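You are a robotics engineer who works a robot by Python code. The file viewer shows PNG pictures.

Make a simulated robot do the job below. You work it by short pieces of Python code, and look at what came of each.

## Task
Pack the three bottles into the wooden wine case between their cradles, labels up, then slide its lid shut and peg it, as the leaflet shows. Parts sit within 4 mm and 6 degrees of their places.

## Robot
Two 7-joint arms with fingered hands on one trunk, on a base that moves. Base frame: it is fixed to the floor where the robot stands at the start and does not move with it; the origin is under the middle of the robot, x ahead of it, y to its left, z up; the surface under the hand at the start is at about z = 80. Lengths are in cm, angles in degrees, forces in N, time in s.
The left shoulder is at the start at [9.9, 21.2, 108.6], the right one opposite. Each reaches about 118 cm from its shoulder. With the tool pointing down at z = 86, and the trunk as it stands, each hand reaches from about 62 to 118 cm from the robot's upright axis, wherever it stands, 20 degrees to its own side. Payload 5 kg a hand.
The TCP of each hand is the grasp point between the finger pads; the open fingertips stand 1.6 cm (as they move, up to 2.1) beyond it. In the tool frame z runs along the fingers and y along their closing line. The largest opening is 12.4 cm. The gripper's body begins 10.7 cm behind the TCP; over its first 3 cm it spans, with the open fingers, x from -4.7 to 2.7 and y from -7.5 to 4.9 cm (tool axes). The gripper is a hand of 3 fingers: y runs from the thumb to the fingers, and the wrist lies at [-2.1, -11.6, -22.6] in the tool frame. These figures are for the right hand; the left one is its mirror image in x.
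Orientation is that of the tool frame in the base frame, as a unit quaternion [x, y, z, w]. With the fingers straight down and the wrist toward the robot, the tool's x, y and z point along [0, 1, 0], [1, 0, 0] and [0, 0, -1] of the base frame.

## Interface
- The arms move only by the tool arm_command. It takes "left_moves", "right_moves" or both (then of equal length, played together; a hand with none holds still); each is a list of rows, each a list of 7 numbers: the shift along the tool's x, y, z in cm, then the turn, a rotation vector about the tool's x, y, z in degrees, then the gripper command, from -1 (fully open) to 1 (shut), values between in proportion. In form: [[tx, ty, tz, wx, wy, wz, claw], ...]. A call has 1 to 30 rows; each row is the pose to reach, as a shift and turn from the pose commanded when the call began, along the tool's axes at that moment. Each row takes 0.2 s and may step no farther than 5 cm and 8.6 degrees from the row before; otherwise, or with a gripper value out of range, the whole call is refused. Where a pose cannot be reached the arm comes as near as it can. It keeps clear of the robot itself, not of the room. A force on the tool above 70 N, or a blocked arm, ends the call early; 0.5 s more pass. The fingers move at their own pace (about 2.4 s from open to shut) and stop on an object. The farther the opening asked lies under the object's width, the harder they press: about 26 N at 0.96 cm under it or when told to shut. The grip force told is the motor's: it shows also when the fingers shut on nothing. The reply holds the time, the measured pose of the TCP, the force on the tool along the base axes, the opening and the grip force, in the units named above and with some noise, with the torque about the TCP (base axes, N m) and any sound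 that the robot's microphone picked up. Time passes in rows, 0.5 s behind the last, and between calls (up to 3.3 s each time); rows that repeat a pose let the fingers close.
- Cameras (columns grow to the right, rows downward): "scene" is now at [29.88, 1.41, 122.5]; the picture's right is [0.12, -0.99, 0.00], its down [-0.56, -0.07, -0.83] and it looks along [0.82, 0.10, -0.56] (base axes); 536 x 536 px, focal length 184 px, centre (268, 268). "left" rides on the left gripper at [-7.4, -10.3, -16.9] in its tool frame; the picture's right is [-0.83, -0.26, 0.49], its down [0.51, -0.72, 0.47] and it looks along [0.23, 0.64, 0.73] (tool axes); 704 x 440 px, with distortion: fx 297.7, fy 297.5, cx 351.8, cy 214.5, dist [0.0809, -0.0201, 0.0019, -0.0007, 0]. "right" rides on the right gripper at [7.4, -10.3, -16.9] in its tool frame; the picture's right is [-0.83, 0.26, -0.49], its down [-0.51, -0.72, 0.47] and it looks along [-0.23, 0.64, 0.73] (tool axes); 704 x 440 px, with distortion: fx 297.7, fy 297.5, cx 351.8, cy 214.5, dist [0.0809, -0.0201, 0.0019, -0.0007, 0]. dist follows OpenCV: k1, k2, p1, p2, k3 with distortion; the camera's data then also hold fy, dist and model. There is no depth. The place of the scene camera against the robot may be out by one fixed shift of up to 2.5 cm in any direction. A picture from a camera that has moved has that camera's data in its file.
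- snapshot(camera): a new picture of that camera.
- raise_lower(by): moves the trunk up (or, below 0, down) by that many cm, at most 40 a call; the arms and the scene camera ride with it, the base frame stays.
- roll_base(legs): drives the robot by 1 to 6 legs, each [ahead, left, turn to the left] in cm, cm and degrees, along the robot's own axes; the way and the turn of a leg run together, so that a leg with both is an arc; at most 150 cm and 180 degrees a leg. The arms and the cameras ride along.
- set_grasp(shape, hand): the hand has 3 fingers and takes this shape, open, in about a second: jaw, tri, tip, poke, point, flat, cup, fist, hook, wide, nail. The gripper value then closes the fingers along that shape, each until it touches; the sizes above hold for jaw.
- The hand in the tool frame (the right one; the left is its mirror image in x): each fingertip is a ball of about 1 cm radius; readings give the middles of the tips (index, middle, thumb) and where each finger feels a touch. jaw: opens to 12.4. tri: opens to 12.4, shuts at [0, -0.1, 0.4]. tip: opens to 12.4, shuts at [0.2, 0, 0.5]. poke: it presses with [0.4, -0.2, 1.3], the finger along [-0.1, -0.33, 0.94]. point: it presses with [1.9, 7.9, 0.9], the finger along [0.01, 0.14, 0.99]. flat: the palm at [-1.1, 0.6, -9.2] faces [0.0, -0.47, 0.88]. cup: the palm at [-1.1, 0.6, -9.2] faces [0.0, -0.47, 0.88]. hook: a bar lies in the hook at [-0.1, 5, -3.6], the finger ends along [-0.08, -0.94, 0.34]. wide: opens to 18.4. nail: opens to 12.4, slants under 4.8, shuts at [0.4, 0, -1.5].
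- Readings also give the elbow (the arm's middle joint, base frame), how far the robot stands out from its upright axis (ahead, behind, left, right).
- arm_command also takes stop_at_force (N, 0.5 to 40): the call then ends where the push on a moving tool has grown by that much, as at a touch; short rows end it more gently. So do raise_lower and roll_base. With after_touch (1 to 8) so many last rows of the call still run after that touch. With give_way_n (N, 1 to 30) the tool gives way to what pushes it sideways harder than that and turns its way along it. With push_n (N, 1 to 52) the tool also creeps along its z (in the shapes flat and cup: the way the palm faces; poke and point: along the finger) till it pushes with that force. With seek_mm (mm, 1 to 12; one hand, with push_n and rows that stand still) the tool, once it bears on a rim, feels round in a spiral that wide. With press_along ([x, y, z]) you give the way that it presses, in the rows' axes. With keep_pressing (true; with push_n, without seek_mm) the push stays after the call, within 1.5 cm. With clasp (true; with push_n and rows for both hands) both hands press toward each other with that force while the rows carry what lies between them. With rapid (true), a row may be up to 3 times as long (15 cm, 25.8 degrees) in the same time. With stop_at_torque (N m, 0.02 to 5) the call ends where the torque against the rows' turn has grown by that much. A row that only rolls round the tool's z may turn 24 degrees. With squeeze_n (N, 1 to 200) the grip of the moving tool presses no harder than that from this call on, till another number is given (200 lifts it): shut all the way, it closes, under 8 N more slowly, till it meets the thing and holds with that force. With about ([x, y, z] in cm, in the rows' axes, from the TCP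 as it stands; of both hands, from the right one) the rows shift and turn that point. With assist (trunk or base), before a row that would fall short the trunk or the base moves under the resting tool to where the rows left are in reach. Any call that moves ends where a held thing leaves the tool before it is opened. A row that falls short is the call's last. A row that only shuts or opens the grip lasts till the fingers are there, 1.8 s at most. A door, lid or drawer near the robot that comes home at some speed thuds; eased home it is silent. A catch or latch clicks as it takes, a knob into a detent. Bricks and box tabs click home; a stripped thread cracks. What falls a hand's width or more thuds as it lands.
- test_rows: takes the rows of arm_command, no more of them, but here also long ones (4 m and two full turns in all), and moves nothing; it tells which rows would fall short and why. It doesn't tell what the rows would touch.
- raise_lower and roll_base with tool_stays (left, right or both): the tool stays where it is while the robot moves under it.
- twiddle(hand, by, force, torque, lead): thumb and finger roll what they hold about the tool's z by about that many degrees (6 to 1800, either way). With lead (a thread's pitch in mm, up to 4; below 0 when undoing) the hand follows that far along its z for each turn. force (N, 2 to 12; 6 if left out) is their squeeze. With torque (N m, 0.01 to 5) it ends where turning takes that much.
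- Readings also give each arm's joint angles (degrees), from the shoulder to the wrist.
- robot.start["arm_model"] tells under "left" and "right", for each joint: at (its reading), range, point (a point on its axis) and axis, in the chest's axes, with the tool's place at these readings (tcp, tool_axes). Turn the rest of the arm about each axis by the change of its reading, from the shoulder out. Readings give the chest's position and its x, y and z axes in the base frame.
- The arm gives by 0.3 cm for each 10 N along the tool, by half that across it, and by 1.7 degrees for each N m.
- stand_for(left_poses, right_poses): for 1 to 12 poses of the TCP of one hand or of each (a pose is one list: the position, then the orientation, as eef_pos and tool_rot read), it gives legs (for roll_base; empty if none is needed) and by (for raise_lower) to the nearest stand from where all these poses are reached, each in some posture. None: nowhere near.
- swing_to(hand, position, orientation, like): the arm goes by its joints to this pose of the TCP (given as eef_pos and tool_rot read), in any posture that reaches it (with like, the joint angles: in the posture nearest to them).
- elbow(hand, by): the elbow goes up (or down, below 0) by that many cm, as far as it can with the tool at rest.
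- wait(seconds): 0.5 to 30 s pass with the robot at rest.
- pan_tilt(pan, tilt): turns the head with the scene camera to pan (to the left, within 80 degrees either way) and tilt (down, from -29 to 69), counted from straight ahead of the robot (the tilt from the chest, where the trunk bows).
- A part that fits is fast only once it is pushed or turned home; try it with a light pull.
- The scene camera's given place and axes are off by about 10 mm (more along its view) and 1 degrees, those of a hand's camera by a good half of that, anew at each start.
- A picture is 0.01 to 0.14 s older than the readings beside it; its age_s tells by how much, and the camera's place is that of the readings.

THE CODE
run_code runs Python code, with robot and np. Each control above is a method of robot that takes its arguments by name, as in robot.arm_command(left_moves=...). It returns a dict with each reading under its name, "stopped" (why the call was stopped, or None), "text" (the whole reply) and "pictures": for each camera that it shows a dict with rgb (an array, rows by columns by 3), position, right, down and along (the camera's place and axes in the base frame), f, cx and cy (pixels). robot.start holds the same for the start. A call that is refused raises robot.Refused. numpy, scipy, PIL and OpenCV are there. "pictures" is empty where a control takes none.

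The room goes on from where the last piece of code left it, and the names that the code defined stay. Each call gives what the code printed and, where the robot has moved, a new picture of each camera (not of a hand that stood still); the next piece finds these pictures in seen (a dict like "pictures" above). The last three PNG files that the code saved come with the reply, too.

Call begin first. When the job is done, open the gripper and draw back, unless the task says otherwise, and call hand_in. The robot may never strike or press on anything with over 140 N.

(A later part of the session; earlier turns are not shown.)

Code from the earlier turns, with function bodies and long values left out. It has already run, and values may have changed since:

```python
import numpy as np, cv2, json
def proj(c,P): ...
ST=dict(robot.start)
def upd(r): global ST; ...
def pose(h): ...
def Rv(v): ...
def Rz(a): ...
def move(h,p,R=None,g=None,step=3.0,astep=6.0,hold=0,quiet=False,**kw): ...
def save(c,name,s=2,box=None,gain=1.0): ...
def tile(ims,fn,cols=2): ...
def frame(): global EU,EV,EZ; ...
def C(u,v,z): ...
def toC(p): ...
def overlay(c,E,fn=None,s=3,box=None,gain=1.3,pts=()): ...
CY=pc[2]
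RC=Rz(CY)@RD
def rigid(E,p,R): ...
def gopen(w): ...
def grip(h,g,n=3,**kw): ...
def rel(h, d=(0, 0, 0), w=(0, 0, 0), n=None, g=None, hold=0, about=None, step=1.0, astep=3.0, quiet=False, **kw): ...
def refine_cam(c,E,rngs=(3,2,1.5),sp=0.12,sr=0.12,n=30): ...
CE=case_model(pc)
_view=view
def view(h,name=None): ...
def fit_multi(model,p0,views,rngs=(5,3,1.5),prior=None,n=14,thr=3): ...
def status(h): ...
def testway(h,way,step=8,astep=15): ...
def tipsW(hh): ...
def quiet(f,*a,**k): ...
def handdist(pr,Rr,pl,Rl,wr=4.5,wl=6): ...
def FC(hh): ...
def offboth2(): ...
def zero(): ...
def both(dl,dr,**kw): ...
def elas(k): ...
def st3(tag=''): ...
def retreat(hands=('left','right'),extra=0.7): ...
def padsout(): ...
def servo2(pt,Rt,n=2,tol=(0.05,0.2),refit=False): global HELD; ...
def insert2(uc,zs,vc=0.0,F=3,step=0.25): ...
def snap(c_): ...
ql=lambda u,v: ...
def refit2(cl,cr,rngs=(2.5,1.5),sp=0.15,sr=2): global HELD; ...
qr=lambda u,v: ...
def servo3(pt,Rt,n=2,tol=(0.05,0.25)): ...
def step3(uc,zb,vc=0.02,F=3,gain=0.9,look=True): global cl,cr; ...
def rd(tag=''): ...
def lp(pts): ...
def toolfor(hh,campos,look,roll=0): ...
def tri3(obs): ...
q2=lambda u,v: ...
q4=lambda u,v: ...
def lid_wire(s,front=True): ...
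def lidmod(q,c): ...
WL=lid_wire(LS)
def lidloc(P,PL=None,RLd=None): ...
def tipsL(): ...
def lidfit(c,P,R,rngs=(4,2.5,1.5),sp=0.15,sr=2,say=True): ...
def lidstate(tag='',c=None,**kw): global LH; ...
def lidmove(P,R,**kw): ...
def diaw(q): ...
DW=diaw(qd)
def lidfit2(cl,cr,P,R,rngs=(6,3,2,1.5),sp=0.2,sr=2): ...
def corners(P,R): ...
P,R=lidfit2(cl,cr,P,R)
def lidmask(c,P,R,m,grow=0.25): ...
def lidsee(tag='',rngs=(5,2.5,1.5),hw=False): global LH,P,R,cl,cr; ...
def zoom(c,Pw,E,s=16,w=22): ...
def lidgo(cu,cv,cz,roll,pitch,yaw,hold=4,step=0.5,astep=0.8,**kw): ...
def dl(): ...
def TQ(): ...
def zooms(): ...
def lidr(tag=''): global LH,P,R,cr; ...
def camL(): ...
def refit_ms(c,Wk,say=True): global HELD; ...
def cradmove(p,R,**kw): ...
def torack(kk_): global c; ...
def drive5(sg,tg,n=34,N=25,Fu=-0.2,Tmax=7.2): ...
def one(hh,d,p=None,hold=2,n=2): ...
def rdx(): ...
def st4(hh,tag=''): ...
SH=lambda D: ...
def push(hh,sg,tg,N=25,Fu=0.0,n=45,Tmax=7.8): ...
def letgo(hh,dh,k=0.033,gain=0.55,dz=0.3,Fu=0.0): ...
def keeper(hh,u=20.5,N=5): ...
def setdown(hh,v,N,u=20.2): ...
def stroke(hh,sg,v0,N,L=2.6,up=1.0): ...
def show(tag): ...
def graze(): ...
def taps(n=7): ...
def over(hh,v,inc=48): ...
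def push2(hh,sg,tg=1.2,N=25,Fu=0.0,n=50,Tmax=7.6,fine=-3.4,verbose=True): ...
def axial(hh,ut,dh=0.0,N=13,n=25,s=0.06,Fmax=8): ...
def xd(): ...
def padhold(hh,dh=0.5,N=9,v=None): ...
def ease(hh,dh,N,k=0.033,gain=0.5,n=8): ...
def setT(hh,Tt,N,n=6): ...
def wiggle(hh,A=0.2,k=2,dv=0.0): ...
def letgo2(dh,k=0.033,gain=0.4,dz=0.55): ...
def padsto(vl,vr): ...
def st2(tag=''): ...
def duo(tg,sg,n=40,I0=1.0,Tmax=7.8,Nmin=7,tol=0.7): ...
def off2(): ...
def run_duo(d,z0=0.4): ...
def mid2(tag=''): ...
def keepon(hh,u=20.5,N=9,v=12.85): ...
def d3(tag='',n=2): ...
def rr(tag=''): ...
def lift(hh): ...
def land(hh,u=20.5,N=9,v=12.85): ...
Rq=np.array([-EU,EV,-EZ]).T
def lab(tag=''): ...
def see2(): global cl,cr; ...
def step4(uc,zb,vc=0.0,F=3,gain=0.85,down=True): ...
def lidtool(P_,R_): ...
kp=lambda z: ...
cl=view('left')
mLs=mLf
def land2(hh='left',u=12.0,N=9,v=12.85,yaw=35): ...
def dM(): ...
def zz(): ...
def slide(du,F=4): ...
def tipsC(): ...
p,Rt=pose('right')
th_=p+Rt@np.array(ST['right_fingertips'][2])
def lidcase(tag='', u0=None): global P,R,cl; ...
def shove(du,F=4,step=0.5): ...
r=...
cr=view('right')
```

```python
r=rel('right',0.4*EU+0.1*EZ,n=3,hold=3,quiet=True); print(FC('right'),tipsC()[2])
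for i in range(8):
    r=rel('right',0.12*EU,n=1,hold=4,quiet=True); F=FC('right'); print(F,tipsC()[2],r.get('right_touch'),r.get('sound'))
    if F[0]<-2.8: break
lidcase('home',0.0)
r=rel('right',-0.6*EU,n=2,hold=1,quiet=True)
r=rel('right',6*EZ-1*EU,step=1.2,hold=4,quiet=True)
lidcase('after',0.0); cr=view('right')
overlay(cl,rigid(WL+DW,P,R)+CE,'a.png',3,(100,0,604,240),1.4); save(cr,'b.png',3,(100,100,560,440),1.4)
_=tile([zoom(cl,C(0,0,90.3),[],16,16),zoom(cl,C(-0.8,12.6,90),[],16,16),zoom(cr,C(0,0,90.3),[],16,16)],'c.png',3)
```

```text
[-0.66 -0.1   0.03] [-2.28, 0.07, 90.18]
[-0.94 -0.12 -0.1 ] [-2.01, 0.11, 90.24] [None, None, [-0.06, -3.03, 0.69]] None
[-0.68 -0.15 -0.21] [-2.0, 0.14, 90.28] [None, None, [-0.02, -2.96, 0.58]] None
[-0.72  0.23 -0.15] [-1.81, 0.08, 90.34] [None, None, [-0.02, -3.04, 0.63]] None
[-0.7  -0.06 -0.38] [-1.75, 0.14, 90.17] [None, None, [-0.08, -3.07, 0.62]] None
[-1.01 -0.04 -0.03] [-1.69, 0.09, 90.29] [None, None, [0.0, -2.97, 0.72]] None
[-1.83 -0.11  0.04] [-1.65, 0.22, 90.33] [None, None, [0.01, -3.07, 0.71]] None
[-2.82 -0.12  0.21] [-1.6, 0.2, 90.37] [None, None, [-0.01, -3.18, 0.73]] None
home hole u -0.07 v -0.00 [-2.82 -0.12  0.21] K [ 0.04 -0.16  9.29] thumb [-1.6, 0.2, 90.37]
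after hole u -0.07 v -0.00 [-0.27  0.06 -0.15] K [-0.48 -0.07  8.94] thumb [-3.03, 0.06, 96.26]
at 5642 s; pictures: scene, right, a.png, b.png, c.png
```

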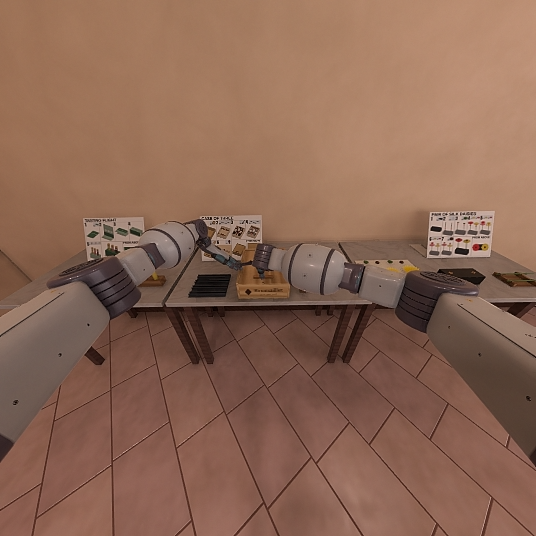

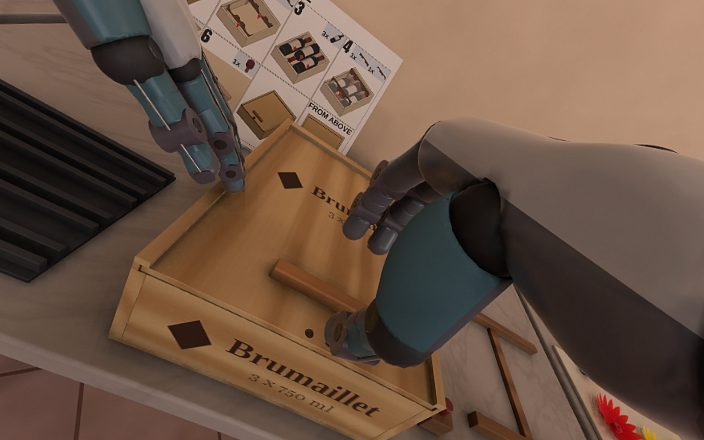

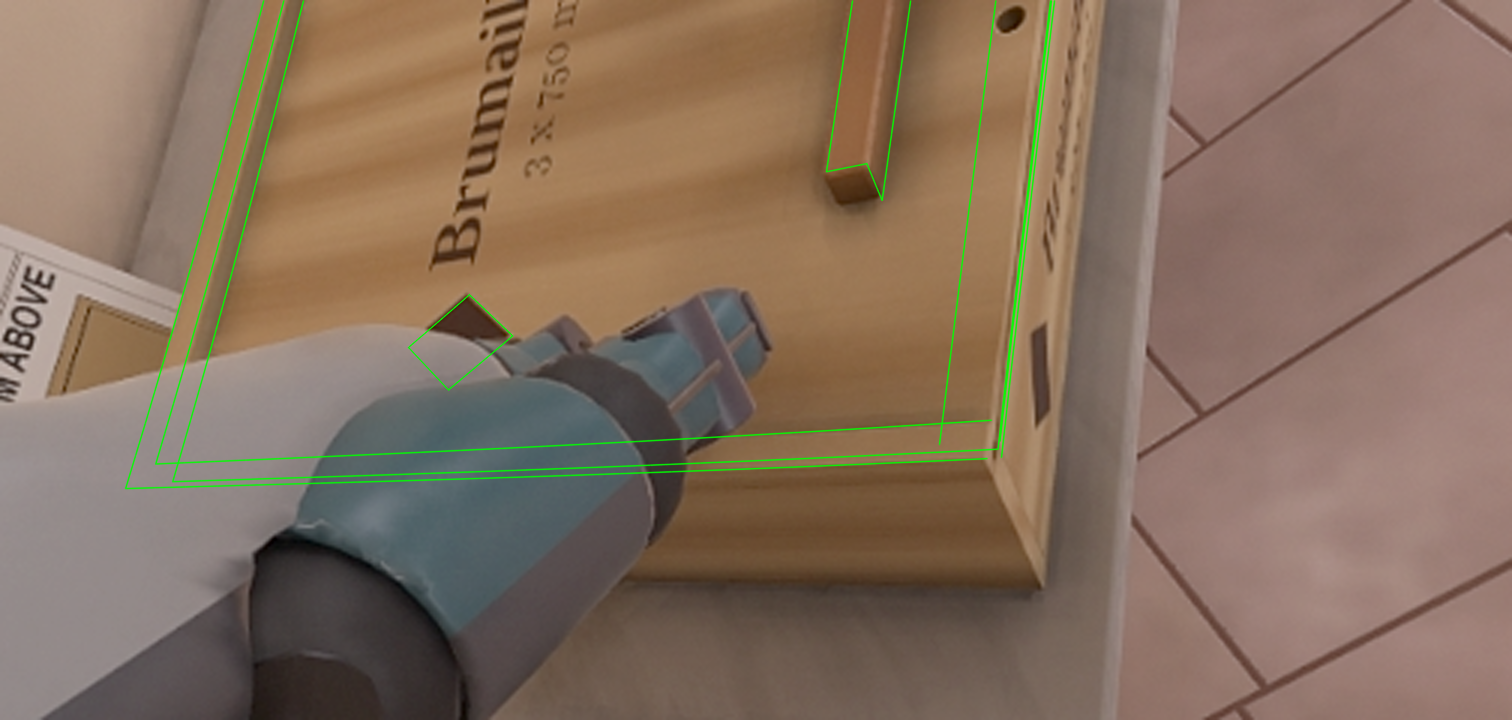

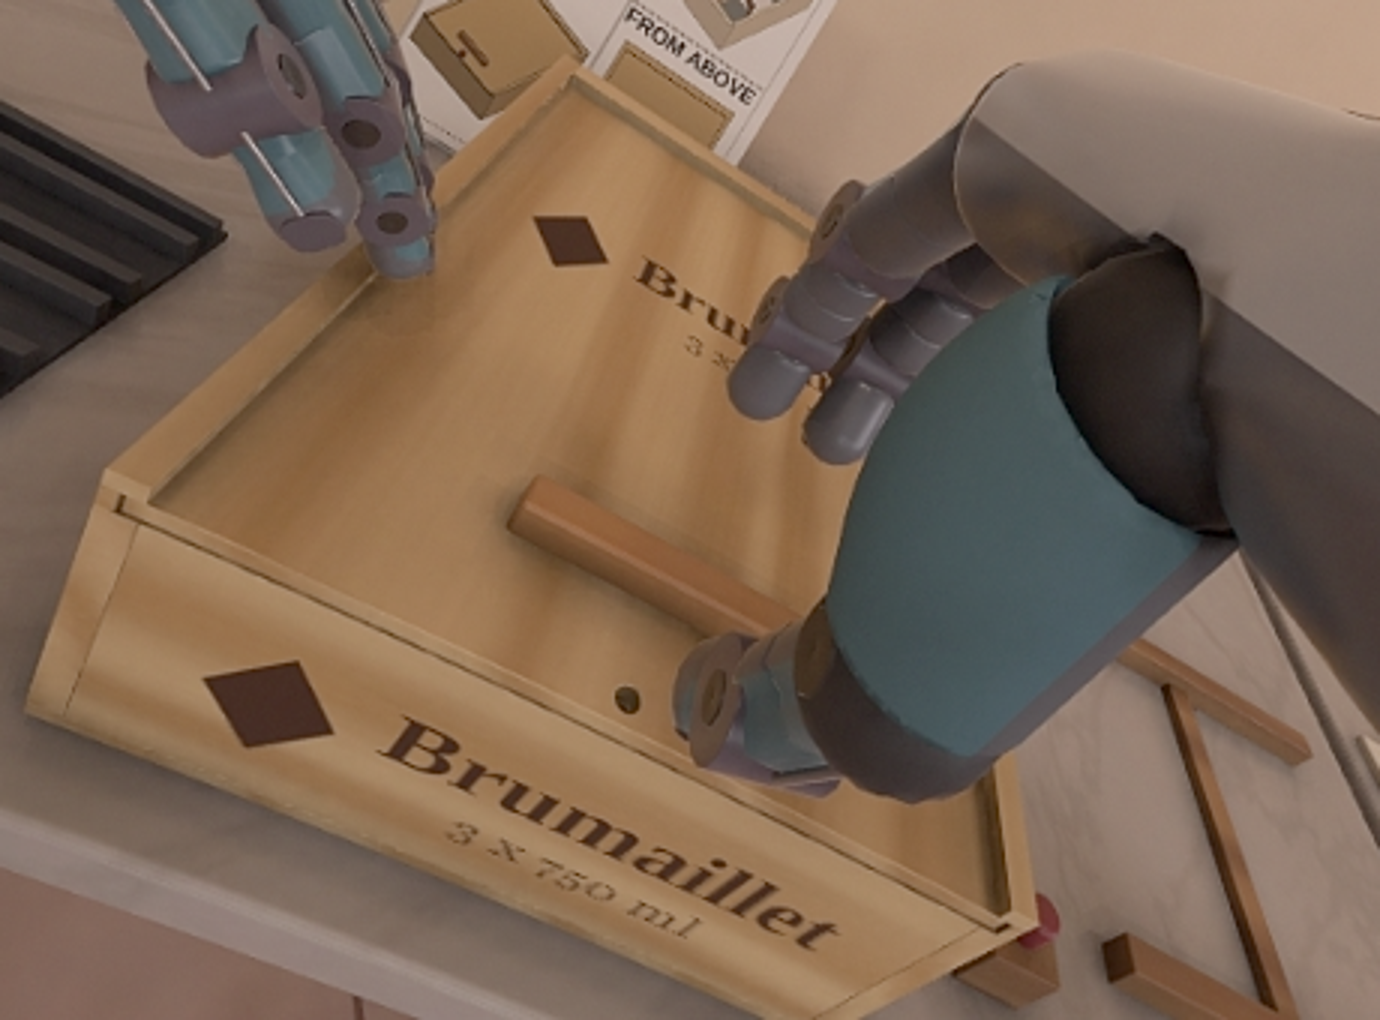

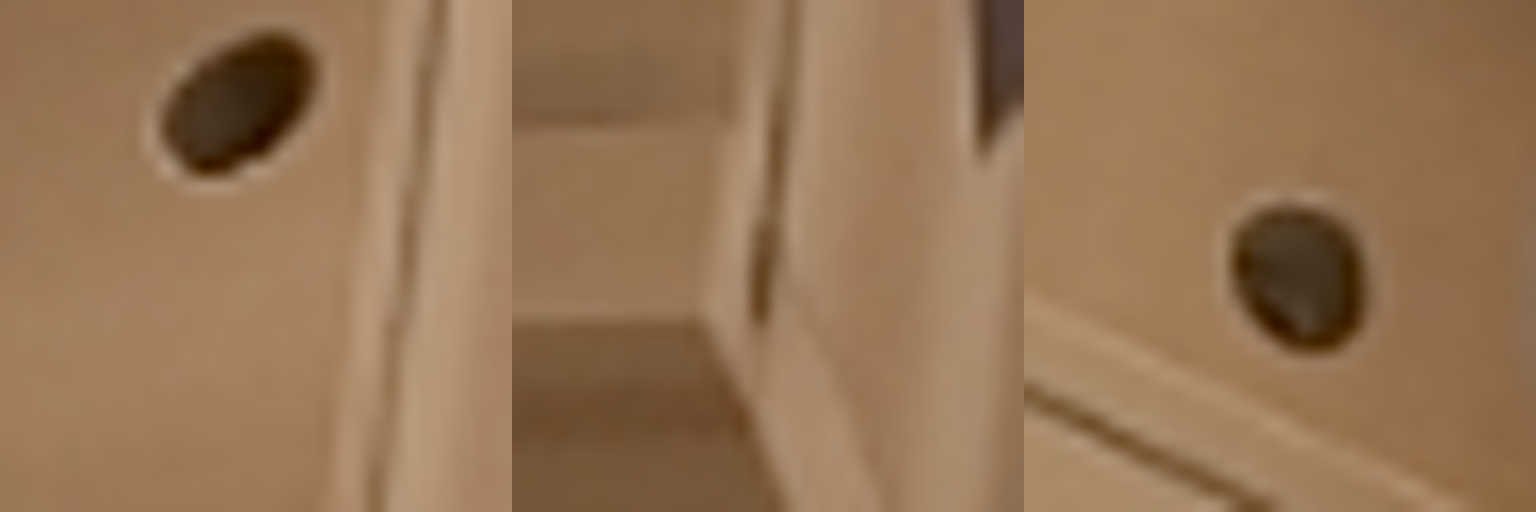

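```python
import time, inspect
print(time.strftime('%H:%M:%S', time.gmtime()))
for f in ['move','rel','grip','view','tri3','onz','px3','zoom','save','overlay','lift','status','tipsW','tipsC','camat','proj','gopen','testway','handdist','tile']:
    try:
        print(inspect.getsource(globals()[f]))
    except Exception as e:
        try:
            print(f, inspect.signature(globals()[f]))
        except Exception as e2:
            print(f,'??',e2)
status()
```

```text
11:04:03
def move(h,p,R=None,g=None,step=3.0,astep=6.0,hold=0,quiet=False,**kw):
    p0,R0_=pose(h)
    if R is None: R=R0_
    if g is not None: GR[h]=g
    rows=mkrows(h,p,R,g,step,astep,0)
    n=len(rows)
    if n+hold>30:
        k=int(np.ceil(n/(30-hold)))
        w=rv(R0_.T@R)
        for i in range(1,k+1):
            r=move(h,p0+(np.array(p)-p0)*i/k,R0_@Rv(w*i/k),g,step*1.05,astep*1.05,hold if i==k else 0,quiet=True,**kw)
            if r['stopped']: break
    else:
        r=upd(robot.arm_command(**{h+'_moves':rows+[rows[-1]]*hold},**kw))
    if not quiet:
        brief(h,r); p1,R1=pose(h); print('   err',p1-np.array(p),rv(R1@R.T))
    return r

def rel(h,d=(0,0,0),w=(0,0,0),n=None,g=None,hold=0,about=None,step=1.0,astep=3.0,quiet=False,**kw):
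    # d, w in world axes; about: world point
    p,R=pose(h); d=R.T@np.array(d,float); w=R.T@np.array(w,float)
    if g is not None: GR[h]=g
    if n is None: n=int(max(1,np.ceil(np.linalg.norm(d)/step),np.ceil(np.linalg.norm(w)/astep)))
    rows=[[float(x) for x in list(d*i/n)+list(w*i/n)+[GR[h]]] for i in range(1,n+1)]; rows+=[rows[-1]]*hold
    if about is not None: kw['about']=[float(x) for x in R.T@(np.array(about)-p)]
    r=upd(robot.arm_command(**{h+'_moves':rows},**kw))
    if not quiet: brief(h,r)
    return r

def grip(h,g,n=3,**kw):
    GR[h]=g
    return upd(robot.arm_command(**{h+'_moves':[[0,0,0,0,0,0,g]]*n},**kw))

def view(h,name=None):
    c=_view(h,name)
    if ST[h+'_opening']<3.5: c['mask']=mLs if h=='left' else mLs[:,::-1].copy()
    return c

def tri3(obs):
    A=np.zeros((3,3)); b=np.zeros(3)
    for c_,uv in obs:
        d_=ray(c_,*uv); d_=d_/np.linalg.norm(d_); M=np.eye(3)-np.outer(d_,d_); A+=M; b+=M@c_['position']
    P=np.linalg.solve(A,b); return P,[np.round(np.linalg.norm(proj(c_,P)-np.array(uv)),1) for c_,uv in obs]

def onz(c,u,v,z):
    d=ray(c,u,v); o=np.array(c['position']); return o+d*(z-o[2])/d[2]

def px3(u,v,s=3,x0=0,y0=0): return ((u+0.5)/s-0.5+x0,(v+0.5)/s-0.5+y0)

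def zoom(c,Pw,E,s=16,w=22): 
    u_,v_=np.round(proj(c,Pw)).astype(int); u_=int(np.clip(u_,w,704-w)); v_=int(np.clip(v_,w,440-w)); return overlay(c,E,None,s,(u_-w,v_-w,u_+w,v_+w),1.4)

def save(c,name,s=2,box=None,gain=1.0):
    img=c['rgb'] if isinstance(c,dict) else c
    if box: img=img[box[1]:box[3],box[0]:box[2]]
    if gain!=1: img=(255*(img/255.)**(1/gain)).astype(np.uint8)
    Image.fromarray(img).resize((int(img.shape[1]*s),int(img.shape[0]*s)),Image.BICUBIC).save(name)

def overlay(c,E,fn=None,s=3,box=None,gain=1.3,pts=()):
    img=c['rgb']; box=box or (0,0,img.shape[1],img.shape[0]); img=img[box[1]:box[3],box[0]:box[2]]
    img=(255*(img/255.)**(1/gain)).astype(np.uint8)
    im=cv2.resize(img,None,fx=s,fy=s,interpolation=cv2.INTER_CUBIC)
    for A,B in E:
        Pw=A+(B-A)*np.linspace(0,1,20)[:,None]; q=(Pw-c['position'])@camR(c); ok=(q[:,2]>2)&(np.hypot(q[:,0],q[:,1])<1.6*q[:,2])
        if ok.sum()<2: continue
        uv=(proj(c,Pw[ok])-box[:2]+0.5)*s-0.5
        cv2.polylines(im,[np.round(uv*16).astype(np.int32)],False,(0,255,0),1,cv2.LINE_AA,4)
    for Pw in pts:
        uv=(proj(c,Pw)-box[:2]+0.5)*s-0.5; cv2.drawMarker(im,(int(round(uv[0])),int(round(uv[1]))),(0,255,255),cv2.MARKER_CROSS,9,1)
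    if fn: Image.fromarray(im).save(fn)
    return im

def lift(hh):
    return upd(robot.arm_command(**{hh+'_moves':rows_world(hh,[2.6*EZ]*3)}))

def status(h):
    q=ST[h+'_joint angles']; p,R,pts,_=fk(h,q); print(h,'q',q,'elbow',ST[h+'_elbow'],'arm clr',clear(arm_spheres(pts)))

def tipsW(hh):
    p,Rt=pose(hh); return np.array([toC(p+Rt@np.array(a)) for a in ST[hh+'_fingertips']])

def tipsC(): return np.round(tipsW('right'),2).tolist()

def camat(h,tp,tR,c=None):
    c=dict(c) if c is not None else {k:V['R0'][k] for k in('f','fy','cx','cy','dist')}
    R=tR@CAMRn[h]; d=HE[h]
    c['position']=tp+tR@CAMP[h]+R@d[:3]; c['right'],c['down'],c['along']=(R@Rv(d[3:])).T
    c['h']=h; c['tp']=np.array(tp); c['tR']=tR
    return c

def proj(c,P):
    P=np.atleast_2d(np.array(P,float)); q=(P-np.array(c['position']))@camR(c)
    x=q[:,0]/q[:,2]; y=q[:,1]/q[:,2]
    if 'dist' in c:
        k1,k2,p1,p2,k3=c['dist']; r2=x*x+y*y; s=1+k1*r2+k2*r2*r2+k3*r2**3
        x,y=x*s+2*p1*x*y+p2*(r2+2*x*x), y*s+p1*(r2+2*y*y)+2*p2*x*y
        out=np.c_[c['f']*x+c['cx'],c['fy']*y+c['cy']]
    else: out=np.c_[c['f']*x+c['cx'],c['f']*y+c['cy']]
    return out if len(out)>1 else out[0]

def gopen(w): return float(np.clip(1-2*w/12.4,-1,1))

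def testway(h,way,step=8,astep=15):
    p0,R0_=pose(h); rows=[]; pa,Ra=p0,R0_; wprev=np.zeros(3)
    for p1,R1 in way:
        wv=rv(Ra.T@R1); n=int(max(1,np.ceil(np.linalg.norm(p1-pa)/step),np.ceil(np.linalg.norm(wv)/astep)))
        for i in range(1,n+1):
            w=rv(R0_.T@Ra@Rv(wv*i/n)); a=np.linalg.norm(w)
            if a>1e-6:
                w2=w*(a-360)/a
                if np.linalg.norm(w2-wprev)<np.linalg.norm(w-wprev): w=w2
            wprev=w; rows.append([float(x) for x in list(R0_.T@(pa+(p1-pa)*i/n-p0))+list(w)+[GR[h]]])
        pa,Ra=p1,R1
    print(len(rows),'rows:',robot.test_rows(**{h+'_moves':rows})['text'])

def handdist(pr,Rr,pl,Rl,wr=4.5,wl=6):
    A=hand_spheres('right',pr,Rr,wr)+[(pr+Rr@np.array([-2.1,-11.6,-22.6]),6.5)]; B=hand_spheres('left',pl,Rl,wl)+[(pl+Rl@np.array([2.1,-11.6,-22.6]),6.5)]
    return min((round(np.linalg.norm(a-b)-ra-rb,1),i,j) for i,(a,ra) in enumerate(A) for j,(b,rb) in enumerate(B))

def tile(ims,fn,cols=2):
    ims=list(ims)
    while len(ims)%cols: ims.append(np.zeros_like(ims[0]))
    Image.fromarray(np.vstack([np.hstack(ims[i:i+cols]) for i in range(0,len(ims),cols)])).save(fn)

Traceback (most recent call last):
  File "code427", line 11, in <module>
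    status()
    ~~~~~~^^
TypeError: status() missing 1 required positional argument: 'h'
at 5642 s; pictures: none, as the robot has not moved
```

```python
status('right')
print(pose('right'), tipsC())
c=view('right'); save(c,'a.png',2,None,1.2)
s=robot.snapshot(camera='scene')['pictures']['scene']; save(s,'b.png',2,None,1.2)
Pp=C(4.5,-21.5,84)
print(proj(c,Pp), proj(s,Pp))
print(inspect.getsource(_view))
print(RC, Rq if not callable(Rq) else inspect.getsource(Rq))
```

```text
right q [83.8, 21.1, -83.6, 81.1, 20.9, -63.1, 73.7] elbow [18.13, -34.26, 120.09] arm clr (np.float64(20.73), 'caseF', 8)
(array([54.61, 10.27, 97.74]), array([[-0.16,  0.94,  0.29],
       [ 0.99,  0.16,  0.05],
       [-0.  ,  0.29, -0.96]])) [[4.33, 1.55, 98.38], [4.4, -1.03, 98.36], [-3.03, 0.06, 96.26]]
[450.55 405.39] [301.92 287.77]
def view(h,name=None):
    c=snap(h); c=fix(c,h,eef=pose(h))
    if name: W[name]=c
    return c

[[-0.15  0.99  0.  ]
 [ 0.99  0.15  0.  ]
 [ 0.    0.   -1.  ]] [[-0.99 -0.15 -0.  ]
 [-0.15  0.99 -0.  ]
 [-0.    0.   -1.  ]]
at 5642 s; pictures: a.png, b.png
```

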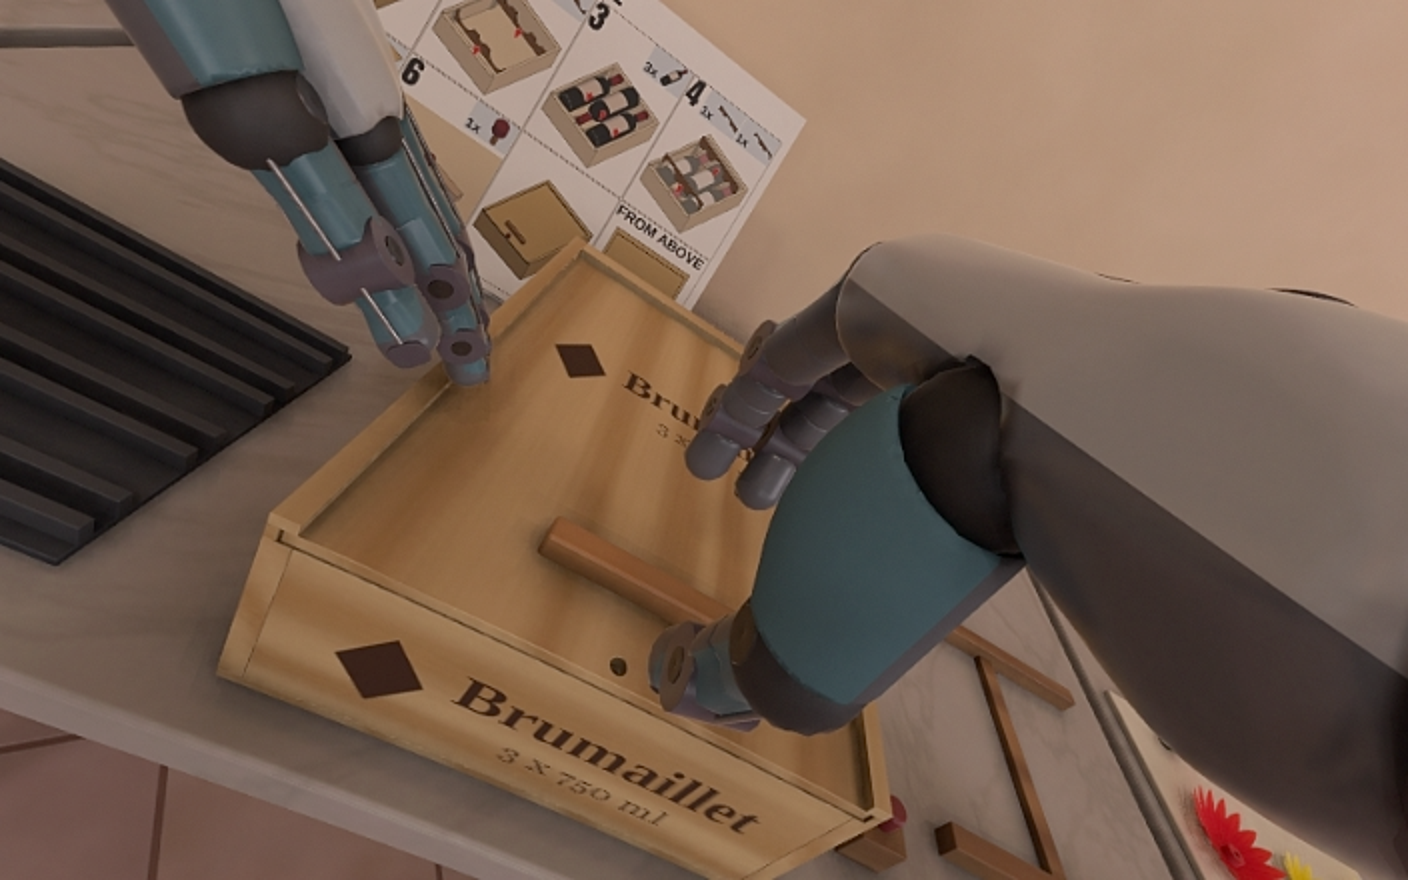

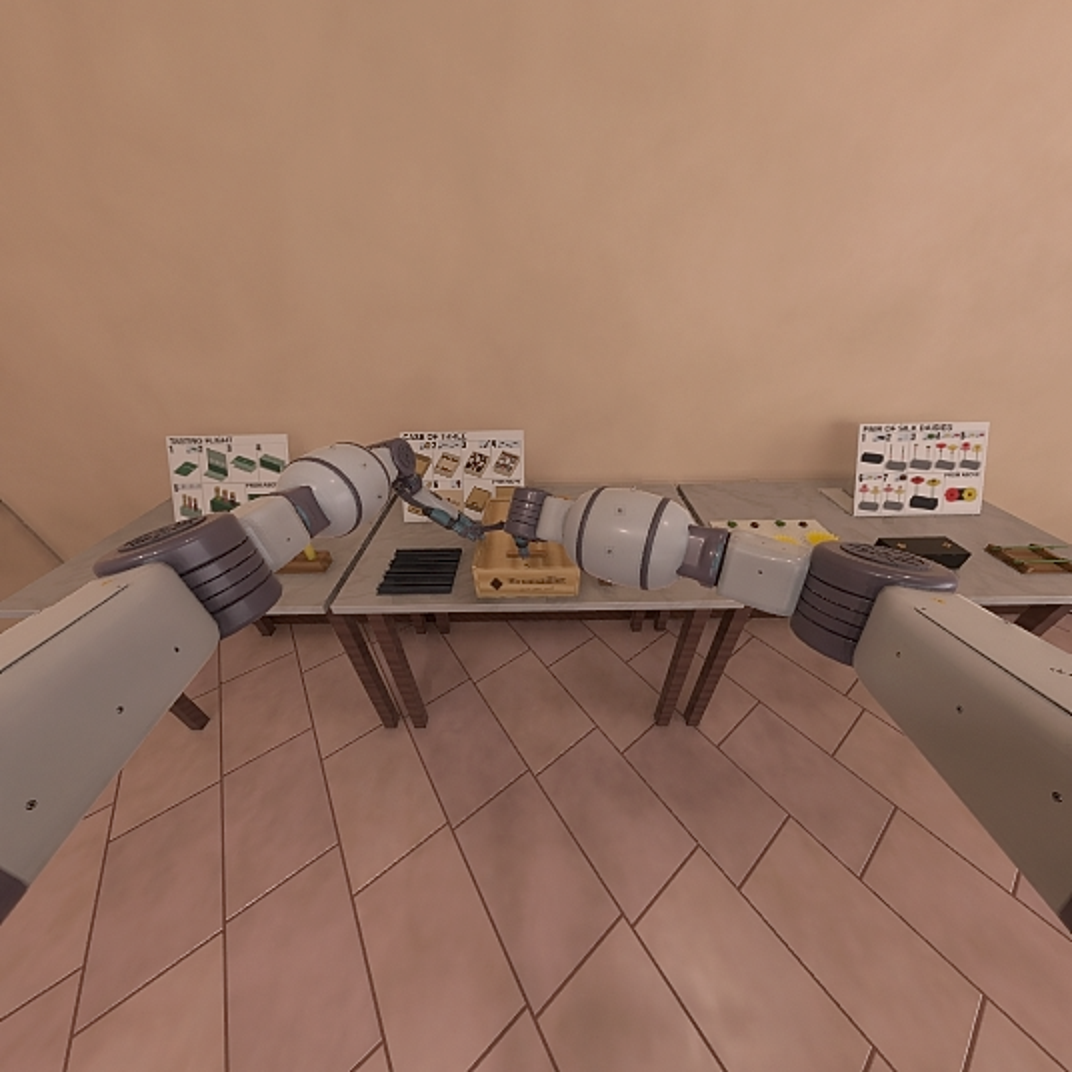

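```python
p0,R0_=pose('right')
way=[(C(0,-8,100),RC@np.eye(3)),(C(3,-22,98),RC),(C(4.5,-21.5,85),RC)]
testway('right',way)
r=move('right',C(0,-8,101),RC,step=2.0,astep=4)
r=move('right',C(4.5,-24,96),RC,step=2.0,hold=4)
print(r['stopped']); print(r['text'][-900:])
c=view('right'); PV=[c]; save(c,'a.png',2,None,1.2)
print(proj(c,C(4.5,-21.5,84)))
```

```text
6 rows: every row is in reach
right fingertips at the last pose, as now bent (base frame): [[65.2, -8.7, 84.5], [65.6, -11.2, 84.5], [57.8, -11.1, 84.7]]
right t 5643.3 p [ 54.98   2.11 100.91] F [0.3, -0.2, 0.1] T [0.02, -0.02, -0.01] open 5.59 gf 0.2 stop: None
   err [-0.22 -0.02 -0.09] [ 0.1  -0.24  0.12]
right t 5646.0 p [ 62.06 -12.93  95.88] F [0.0, -0.2, -0.3] T [0.01, -0.02, 0.02] open 5.59 gf 0.1 stop: None
   err [ 0.07  0.11 -0.12] [ 0.07  0.09 -0.04]
None
gles: [88.8, 21.7, -76.1, 33.0, 90.8, -68.7, -48.7]
left_elbow: [8.43, 35.76, 124.37]
right_eef_pos: [62.06, -12.93, 95.88]
right_tool_rot: [0.654, 0.757, 0.0, -0.001]
right_force: [0.0, -0.2, -0.3]
right_mean force: [-0.17, -0.06, -0.39]
right_ft_torque: [0.01, -0.02, 0.02]
right_opening: 5.59
right_grip_force: 0.1
right_shape: tri
right_fingertips: [[1.35, 3.78, 0.47], [-1.23, 3.79, 0.5], [-0.02, -3.91, 0.36]]
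right_joint angles: [85.6, 33.4, -78.9, 68.1, 51.7, -56.0, 42.7]
right_elbow: [16.49, -43.93, 122.96]
right joints allow a turn about the tool's z of: [90.0, -70.0]
trunk travel left (down, up): [-53.3, 3.0]
robot x, y, heading: [-32.67, -6.95, 8.9]
stands out: [102.1, 26.0, 44.4, 53.3]
chest position: [-32.09, -6.5, 135.63]
chest axes: [[0.9609, 0.1492, -0.2334], [-0.1533, 0.9882, 0.0003], [0.2306, 0.0355, 0.9724]]
head pan, tilt: [0.0, 36.0]
stops so far: 1, the hardest at 86 N
[274.71 305.48]
at 5646 s; pictures: scene, right, a.png
```

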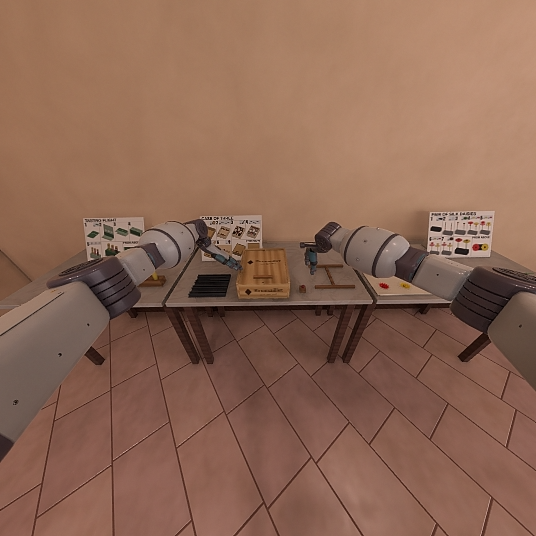

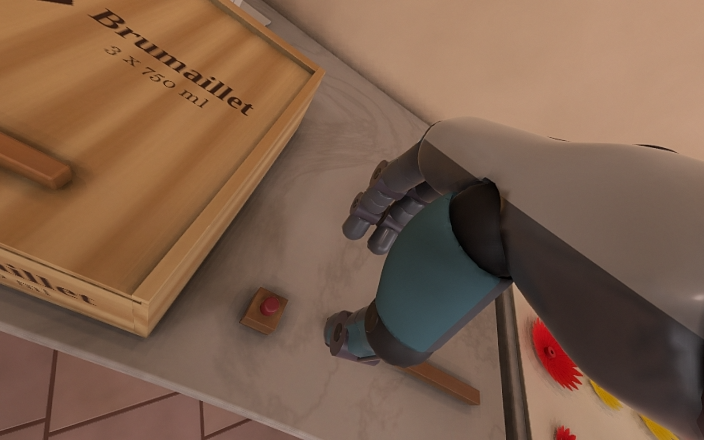

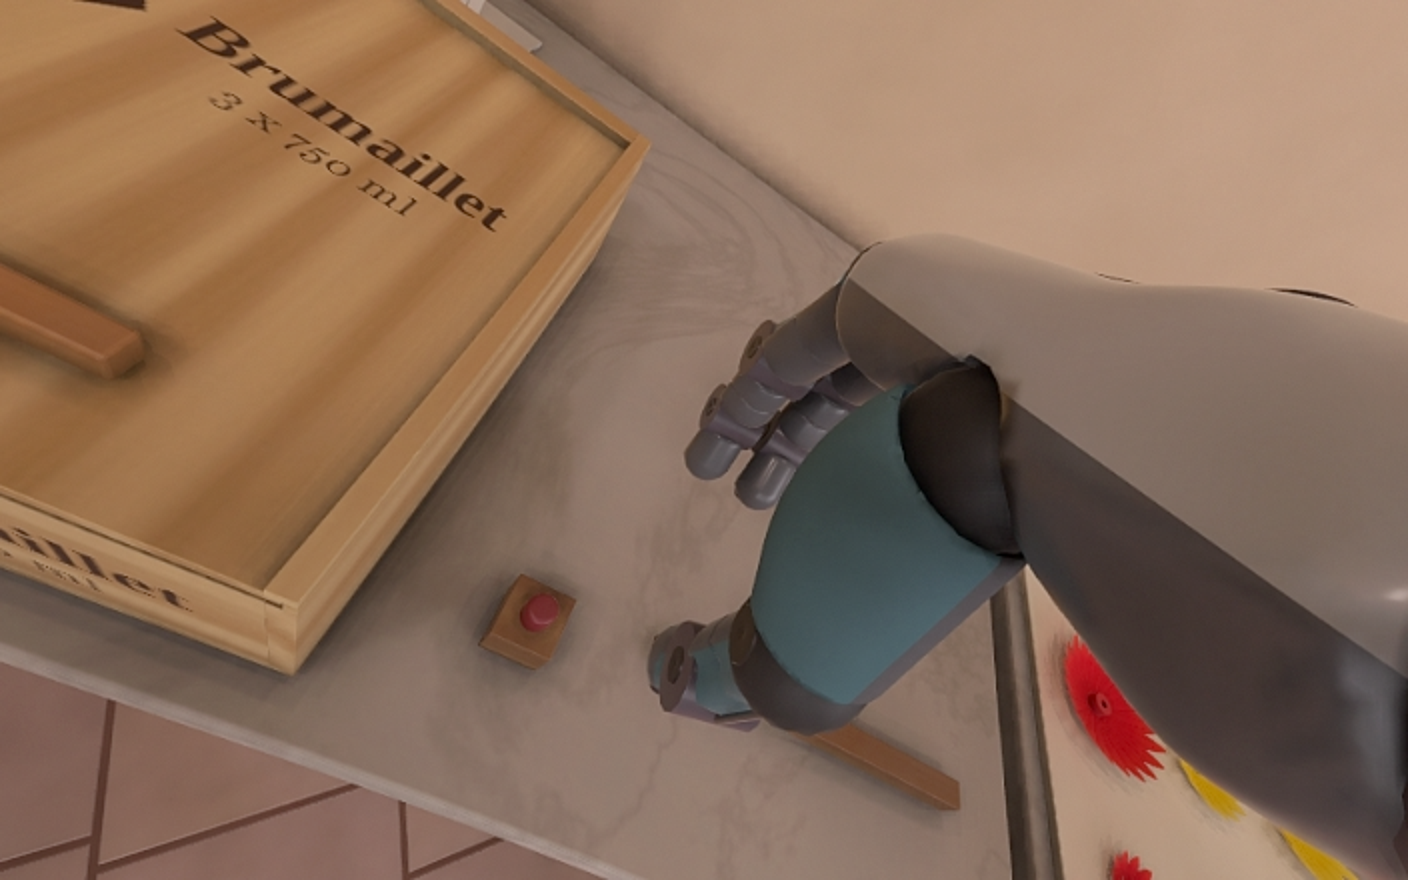

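```python
Ra=Rv(-25*EV)@RC   # fingers tilted forward, camera lower
print(Ra[:,2]@EU)
way=[(C(3,-27,89),Ra)]
testway('right',way)
r=move('right',C(3,-27.5,89),Ra,step=2.0,astep=4,hold=4); print(tipsC())
c=view('right'); PV.append(c)
print(toC(c['position']))
Rb=Rz(35)@Rv(-10*EV)@RC
testway('right',[(C(7,-24,90),Rb)])
ims=[zoom(x,C(4.4,-21.2,83),[],10,36) for x in PV]; tile(ims,'b.png',2)
save(c,'a.png',2,None,1.2)
```

```text
0.42261826174069944
2 rows: every row is in reach
right fingertips at the last pose, as now bent (base frame): [[64.5, -14.5, 90.3], [64.8, -17.0, 90.3], [57.7, -16.8, 87.3]]
right t 5648.3 p [ 61.09 -16.82  89.2 ] F [-0.6, 0.2, 0.3] T [0.04, 0.01, 0.02] open 5.59 gf 0.1 stop: None
   err [ 0.07 -0.1   0.2 ] [-0.03  0.27 -0.09]
[[6.69, -26.26, 90.35], [6.71, -28.84, 90.33], [-0.34, -27.62, 87.24]]
[-13.82 -20.29 100.2 ]
3 rows: every row is in reach
right fingertips at the last pose, as now bent (base frame): [[66.4, -9.1, 90.1], [68.1, -10.9, 90.1], [61.7, -15.3, 89.0]]
at 5648 s; pictures: scene, right, b.png, a.png
```

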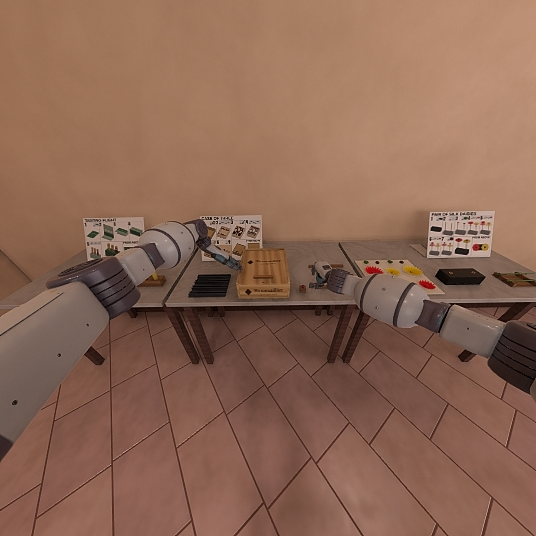

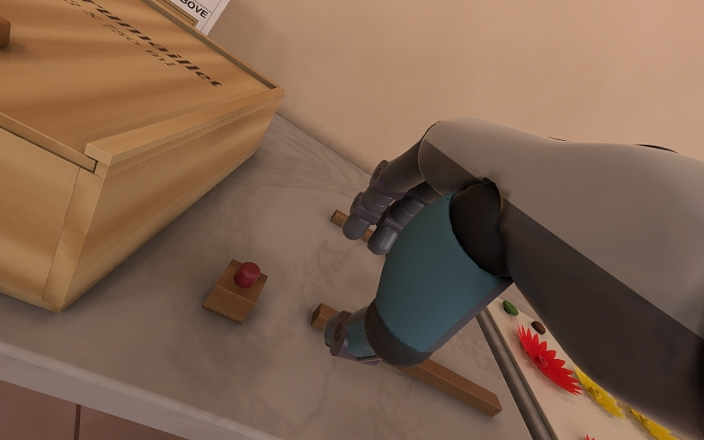

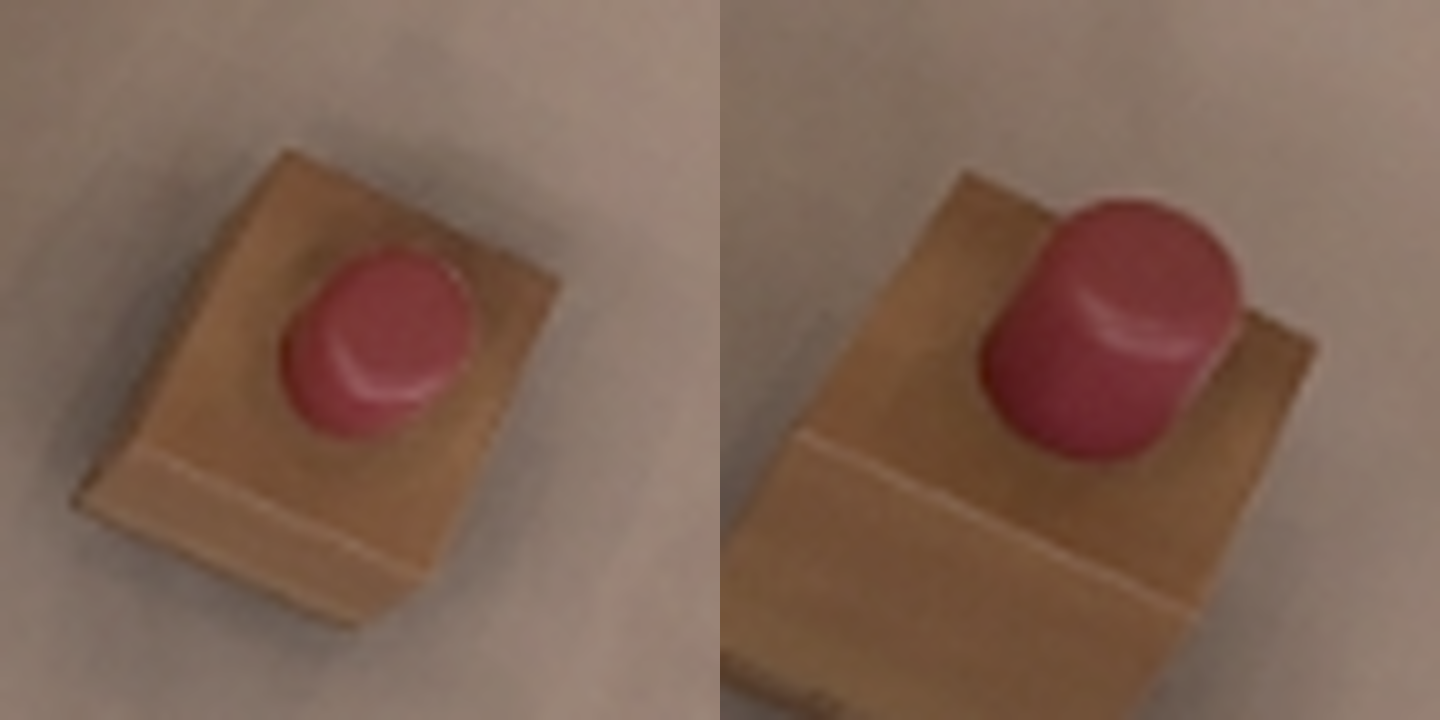

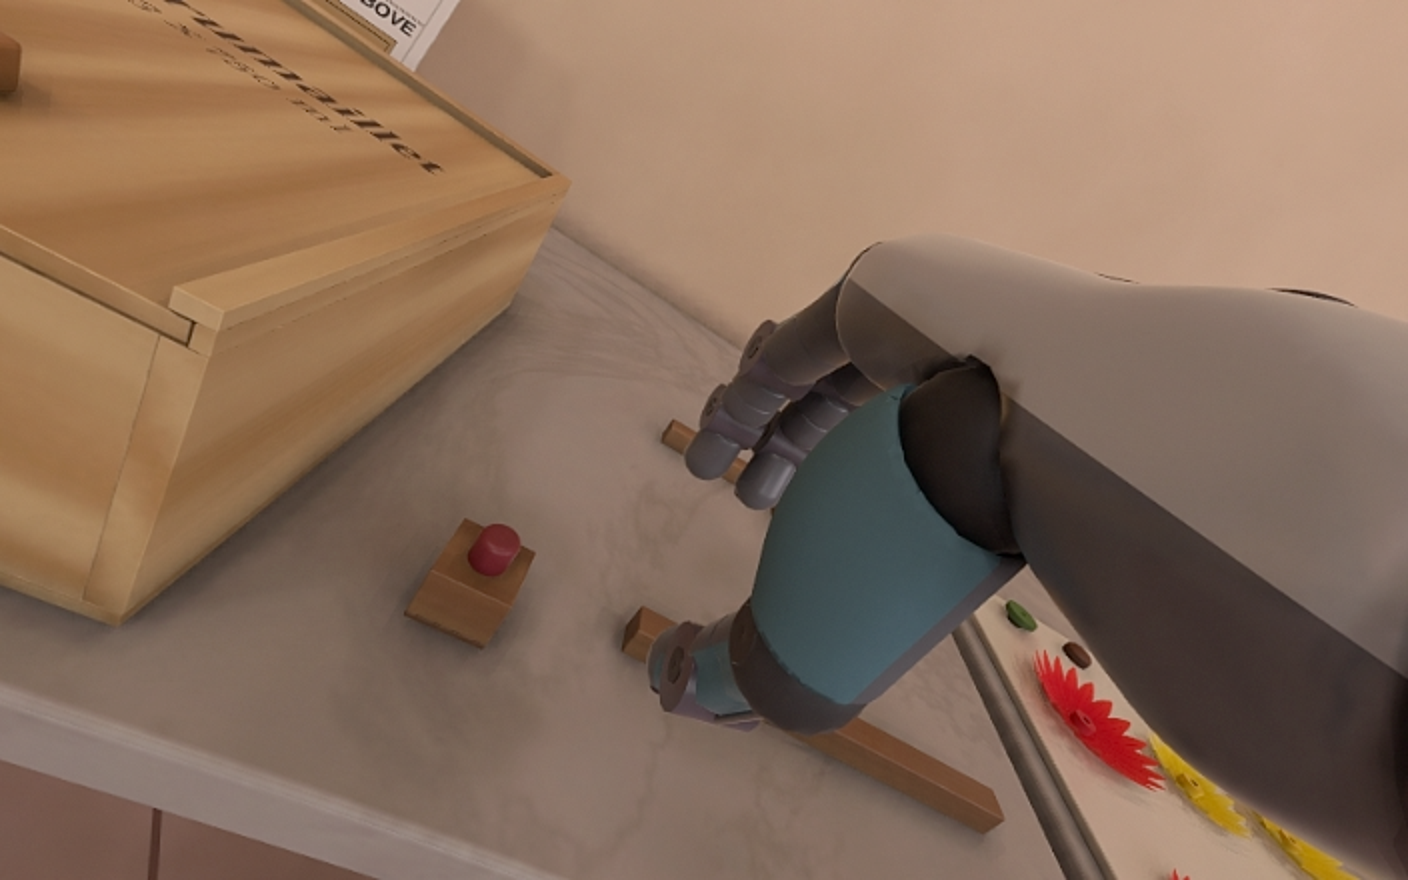

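```python
r=move('right',C(4.4,-24.0,90),RC,step=2.0,astep=4,hold=4); c=view('right'); PV.append(c)
r=move('right',C(7,-25,90),Rb,step=2.0,astep=4,hold=4); c=view('right'); PV.append(c)
r=move('right',C(4.4,-24.0,90),RC,step=2.0,astep=4,hold=4); c=view('right'); PV.append(c)
from scipy.optimize import least_squares
from scipy.spatial import ConvexHull
def redness(img):
    f=img.astype(float)+1; return np.log(f[...,0]/f[...,1])
def redcontour(c,P,w=25,thr=None):
    u_,v_=np.round(proj(c,P)).astype(int); x0,y0=max(u_-w,0),max(v_-w,0)
    sub=c['rgb'][y0:v_+w,x0:u_+w].astype(np.float32); S=6
    sub=cv2.resize(sub,None,fx=S,fy=S,interpolation=cv2.INTER_CUBIC)
    k=(sub[...,0]-1.0*sub[...,1]+0.8*(sub[...,2]-sub[...,1]))/(sub.sum(2)/3+5)
    k=cv2.GaussianBlur(k,(0,0),3)
    t=thr or (np.percentile(k,98)*0.5+np.median(k)*0.5)
    m=(k>t).astype(np.uint8); cs,_=cv2.findContours(m,cv2.RETR_EXTERNAL,cv2.CHAIN_APPROX_NONE); cn=max(cs,key=cv2.contourArea)[:,0]
    return (cn+0.5)/S-0.5+[x0,y0]
def cylpts(P,ax,r,h,b=0.15):
    a=np.linspace(0,2*np.pi,40,endpoint=False); e1=np.cross(ax,[1,0.1,0.02]); e1/=np.linalg.norm(e1); e2=np.cross(ax,e1)
    ring=np.outer(np.cos(a),e1)+np.outer(np.sin(a),e2)
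    return np.vstack([P+ring*(r-b),P+ring*r-ax*b,P+ring*r-ax*(h-b),P+ring*(r-b)-ax*h])
def hulld(uv,pts):
    H=ConvexHull(uv); return (pts@H.equations[:,:2].T+H.equations[:,2]).max(1)
CN=[redcontour(x,C(4.4,-21.2,84))[::6] for x in PV]
def res(x):
    return np.concatenate([hulld(proj(c_,cylpts(C(*x[:3]),EZ,x[3],x[4])),cn) for c_,cn in zip(PV,CN)])
f=least_squares(res,[4.4,-21.2,84.8,0.9,1.6],loss='soft_l1',f_scale=0.4); print(f.x,np.std(f.fun)); PG=f.x
ims=[]
for c_,cn in zip(PV,CN):
    def r1(y): return hulld(proj(c_,cylpts(C(y[0],y[1],PG[2]),EZ,PG[3],PG[4])),cn)
    g=least_squares(r1,PG[:2]); print(g.x,np.std(g.fun))
    pts=cylpts(C(*PG[:3]),EZ,PG[3],PG[4]); E=[(pts[i],pts[i+1]) for i in list(range(39))+list(range(80,119))]
    ims.append(zoom(c_,C(4.4,-21.2,83.5),E,7,34))
tile(ims,'b.png',3)
```

```text
right t 5650.7 p [ 61.96 -13.06  90.03] F [0.9, 0.1, -0.7] T [-0.02, 0.0, 0.01] open 5.59 gf 0.1 stop: None
   err [ 0.07 -0.    0.03] [ 0.1  -0.24 -0.12]
right t 5654.3 p [ 64.66 -13.64  89.89] F [0.1, 0.4, -0.2] T [-0.01, 0.01, 0.0] open 5.59 gf 0.0 stop: None
   err [ 0.05  0.03 -0.11] [-0.24  0.05 -0.1 ]
right t 5657.6 p [ 61.89 -13.16  90.16] F [-0.4, 0.8, 0.1] T [-0.03, -0.04, 0.03] open 5.59 gf 0.0 stop: None
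   err [ 0.   -0.1   0.16] [ 0.09 -0.07  0.37]
[  4.58 -21.21  83.97   0.74   1.52] 0.39277667559010615
[  4.52 -21.14] 0.12274242780228074
[  4.59 -21.21] 0.1716409247735825
[  4.56 -21.24] 0.31422342885151827
[  4.58 -21.23] 0.10899944054408854
[  4.59 -21.2 ] 0.2121843298955275
at 5658 s; pictures: scene, right, b.png
```

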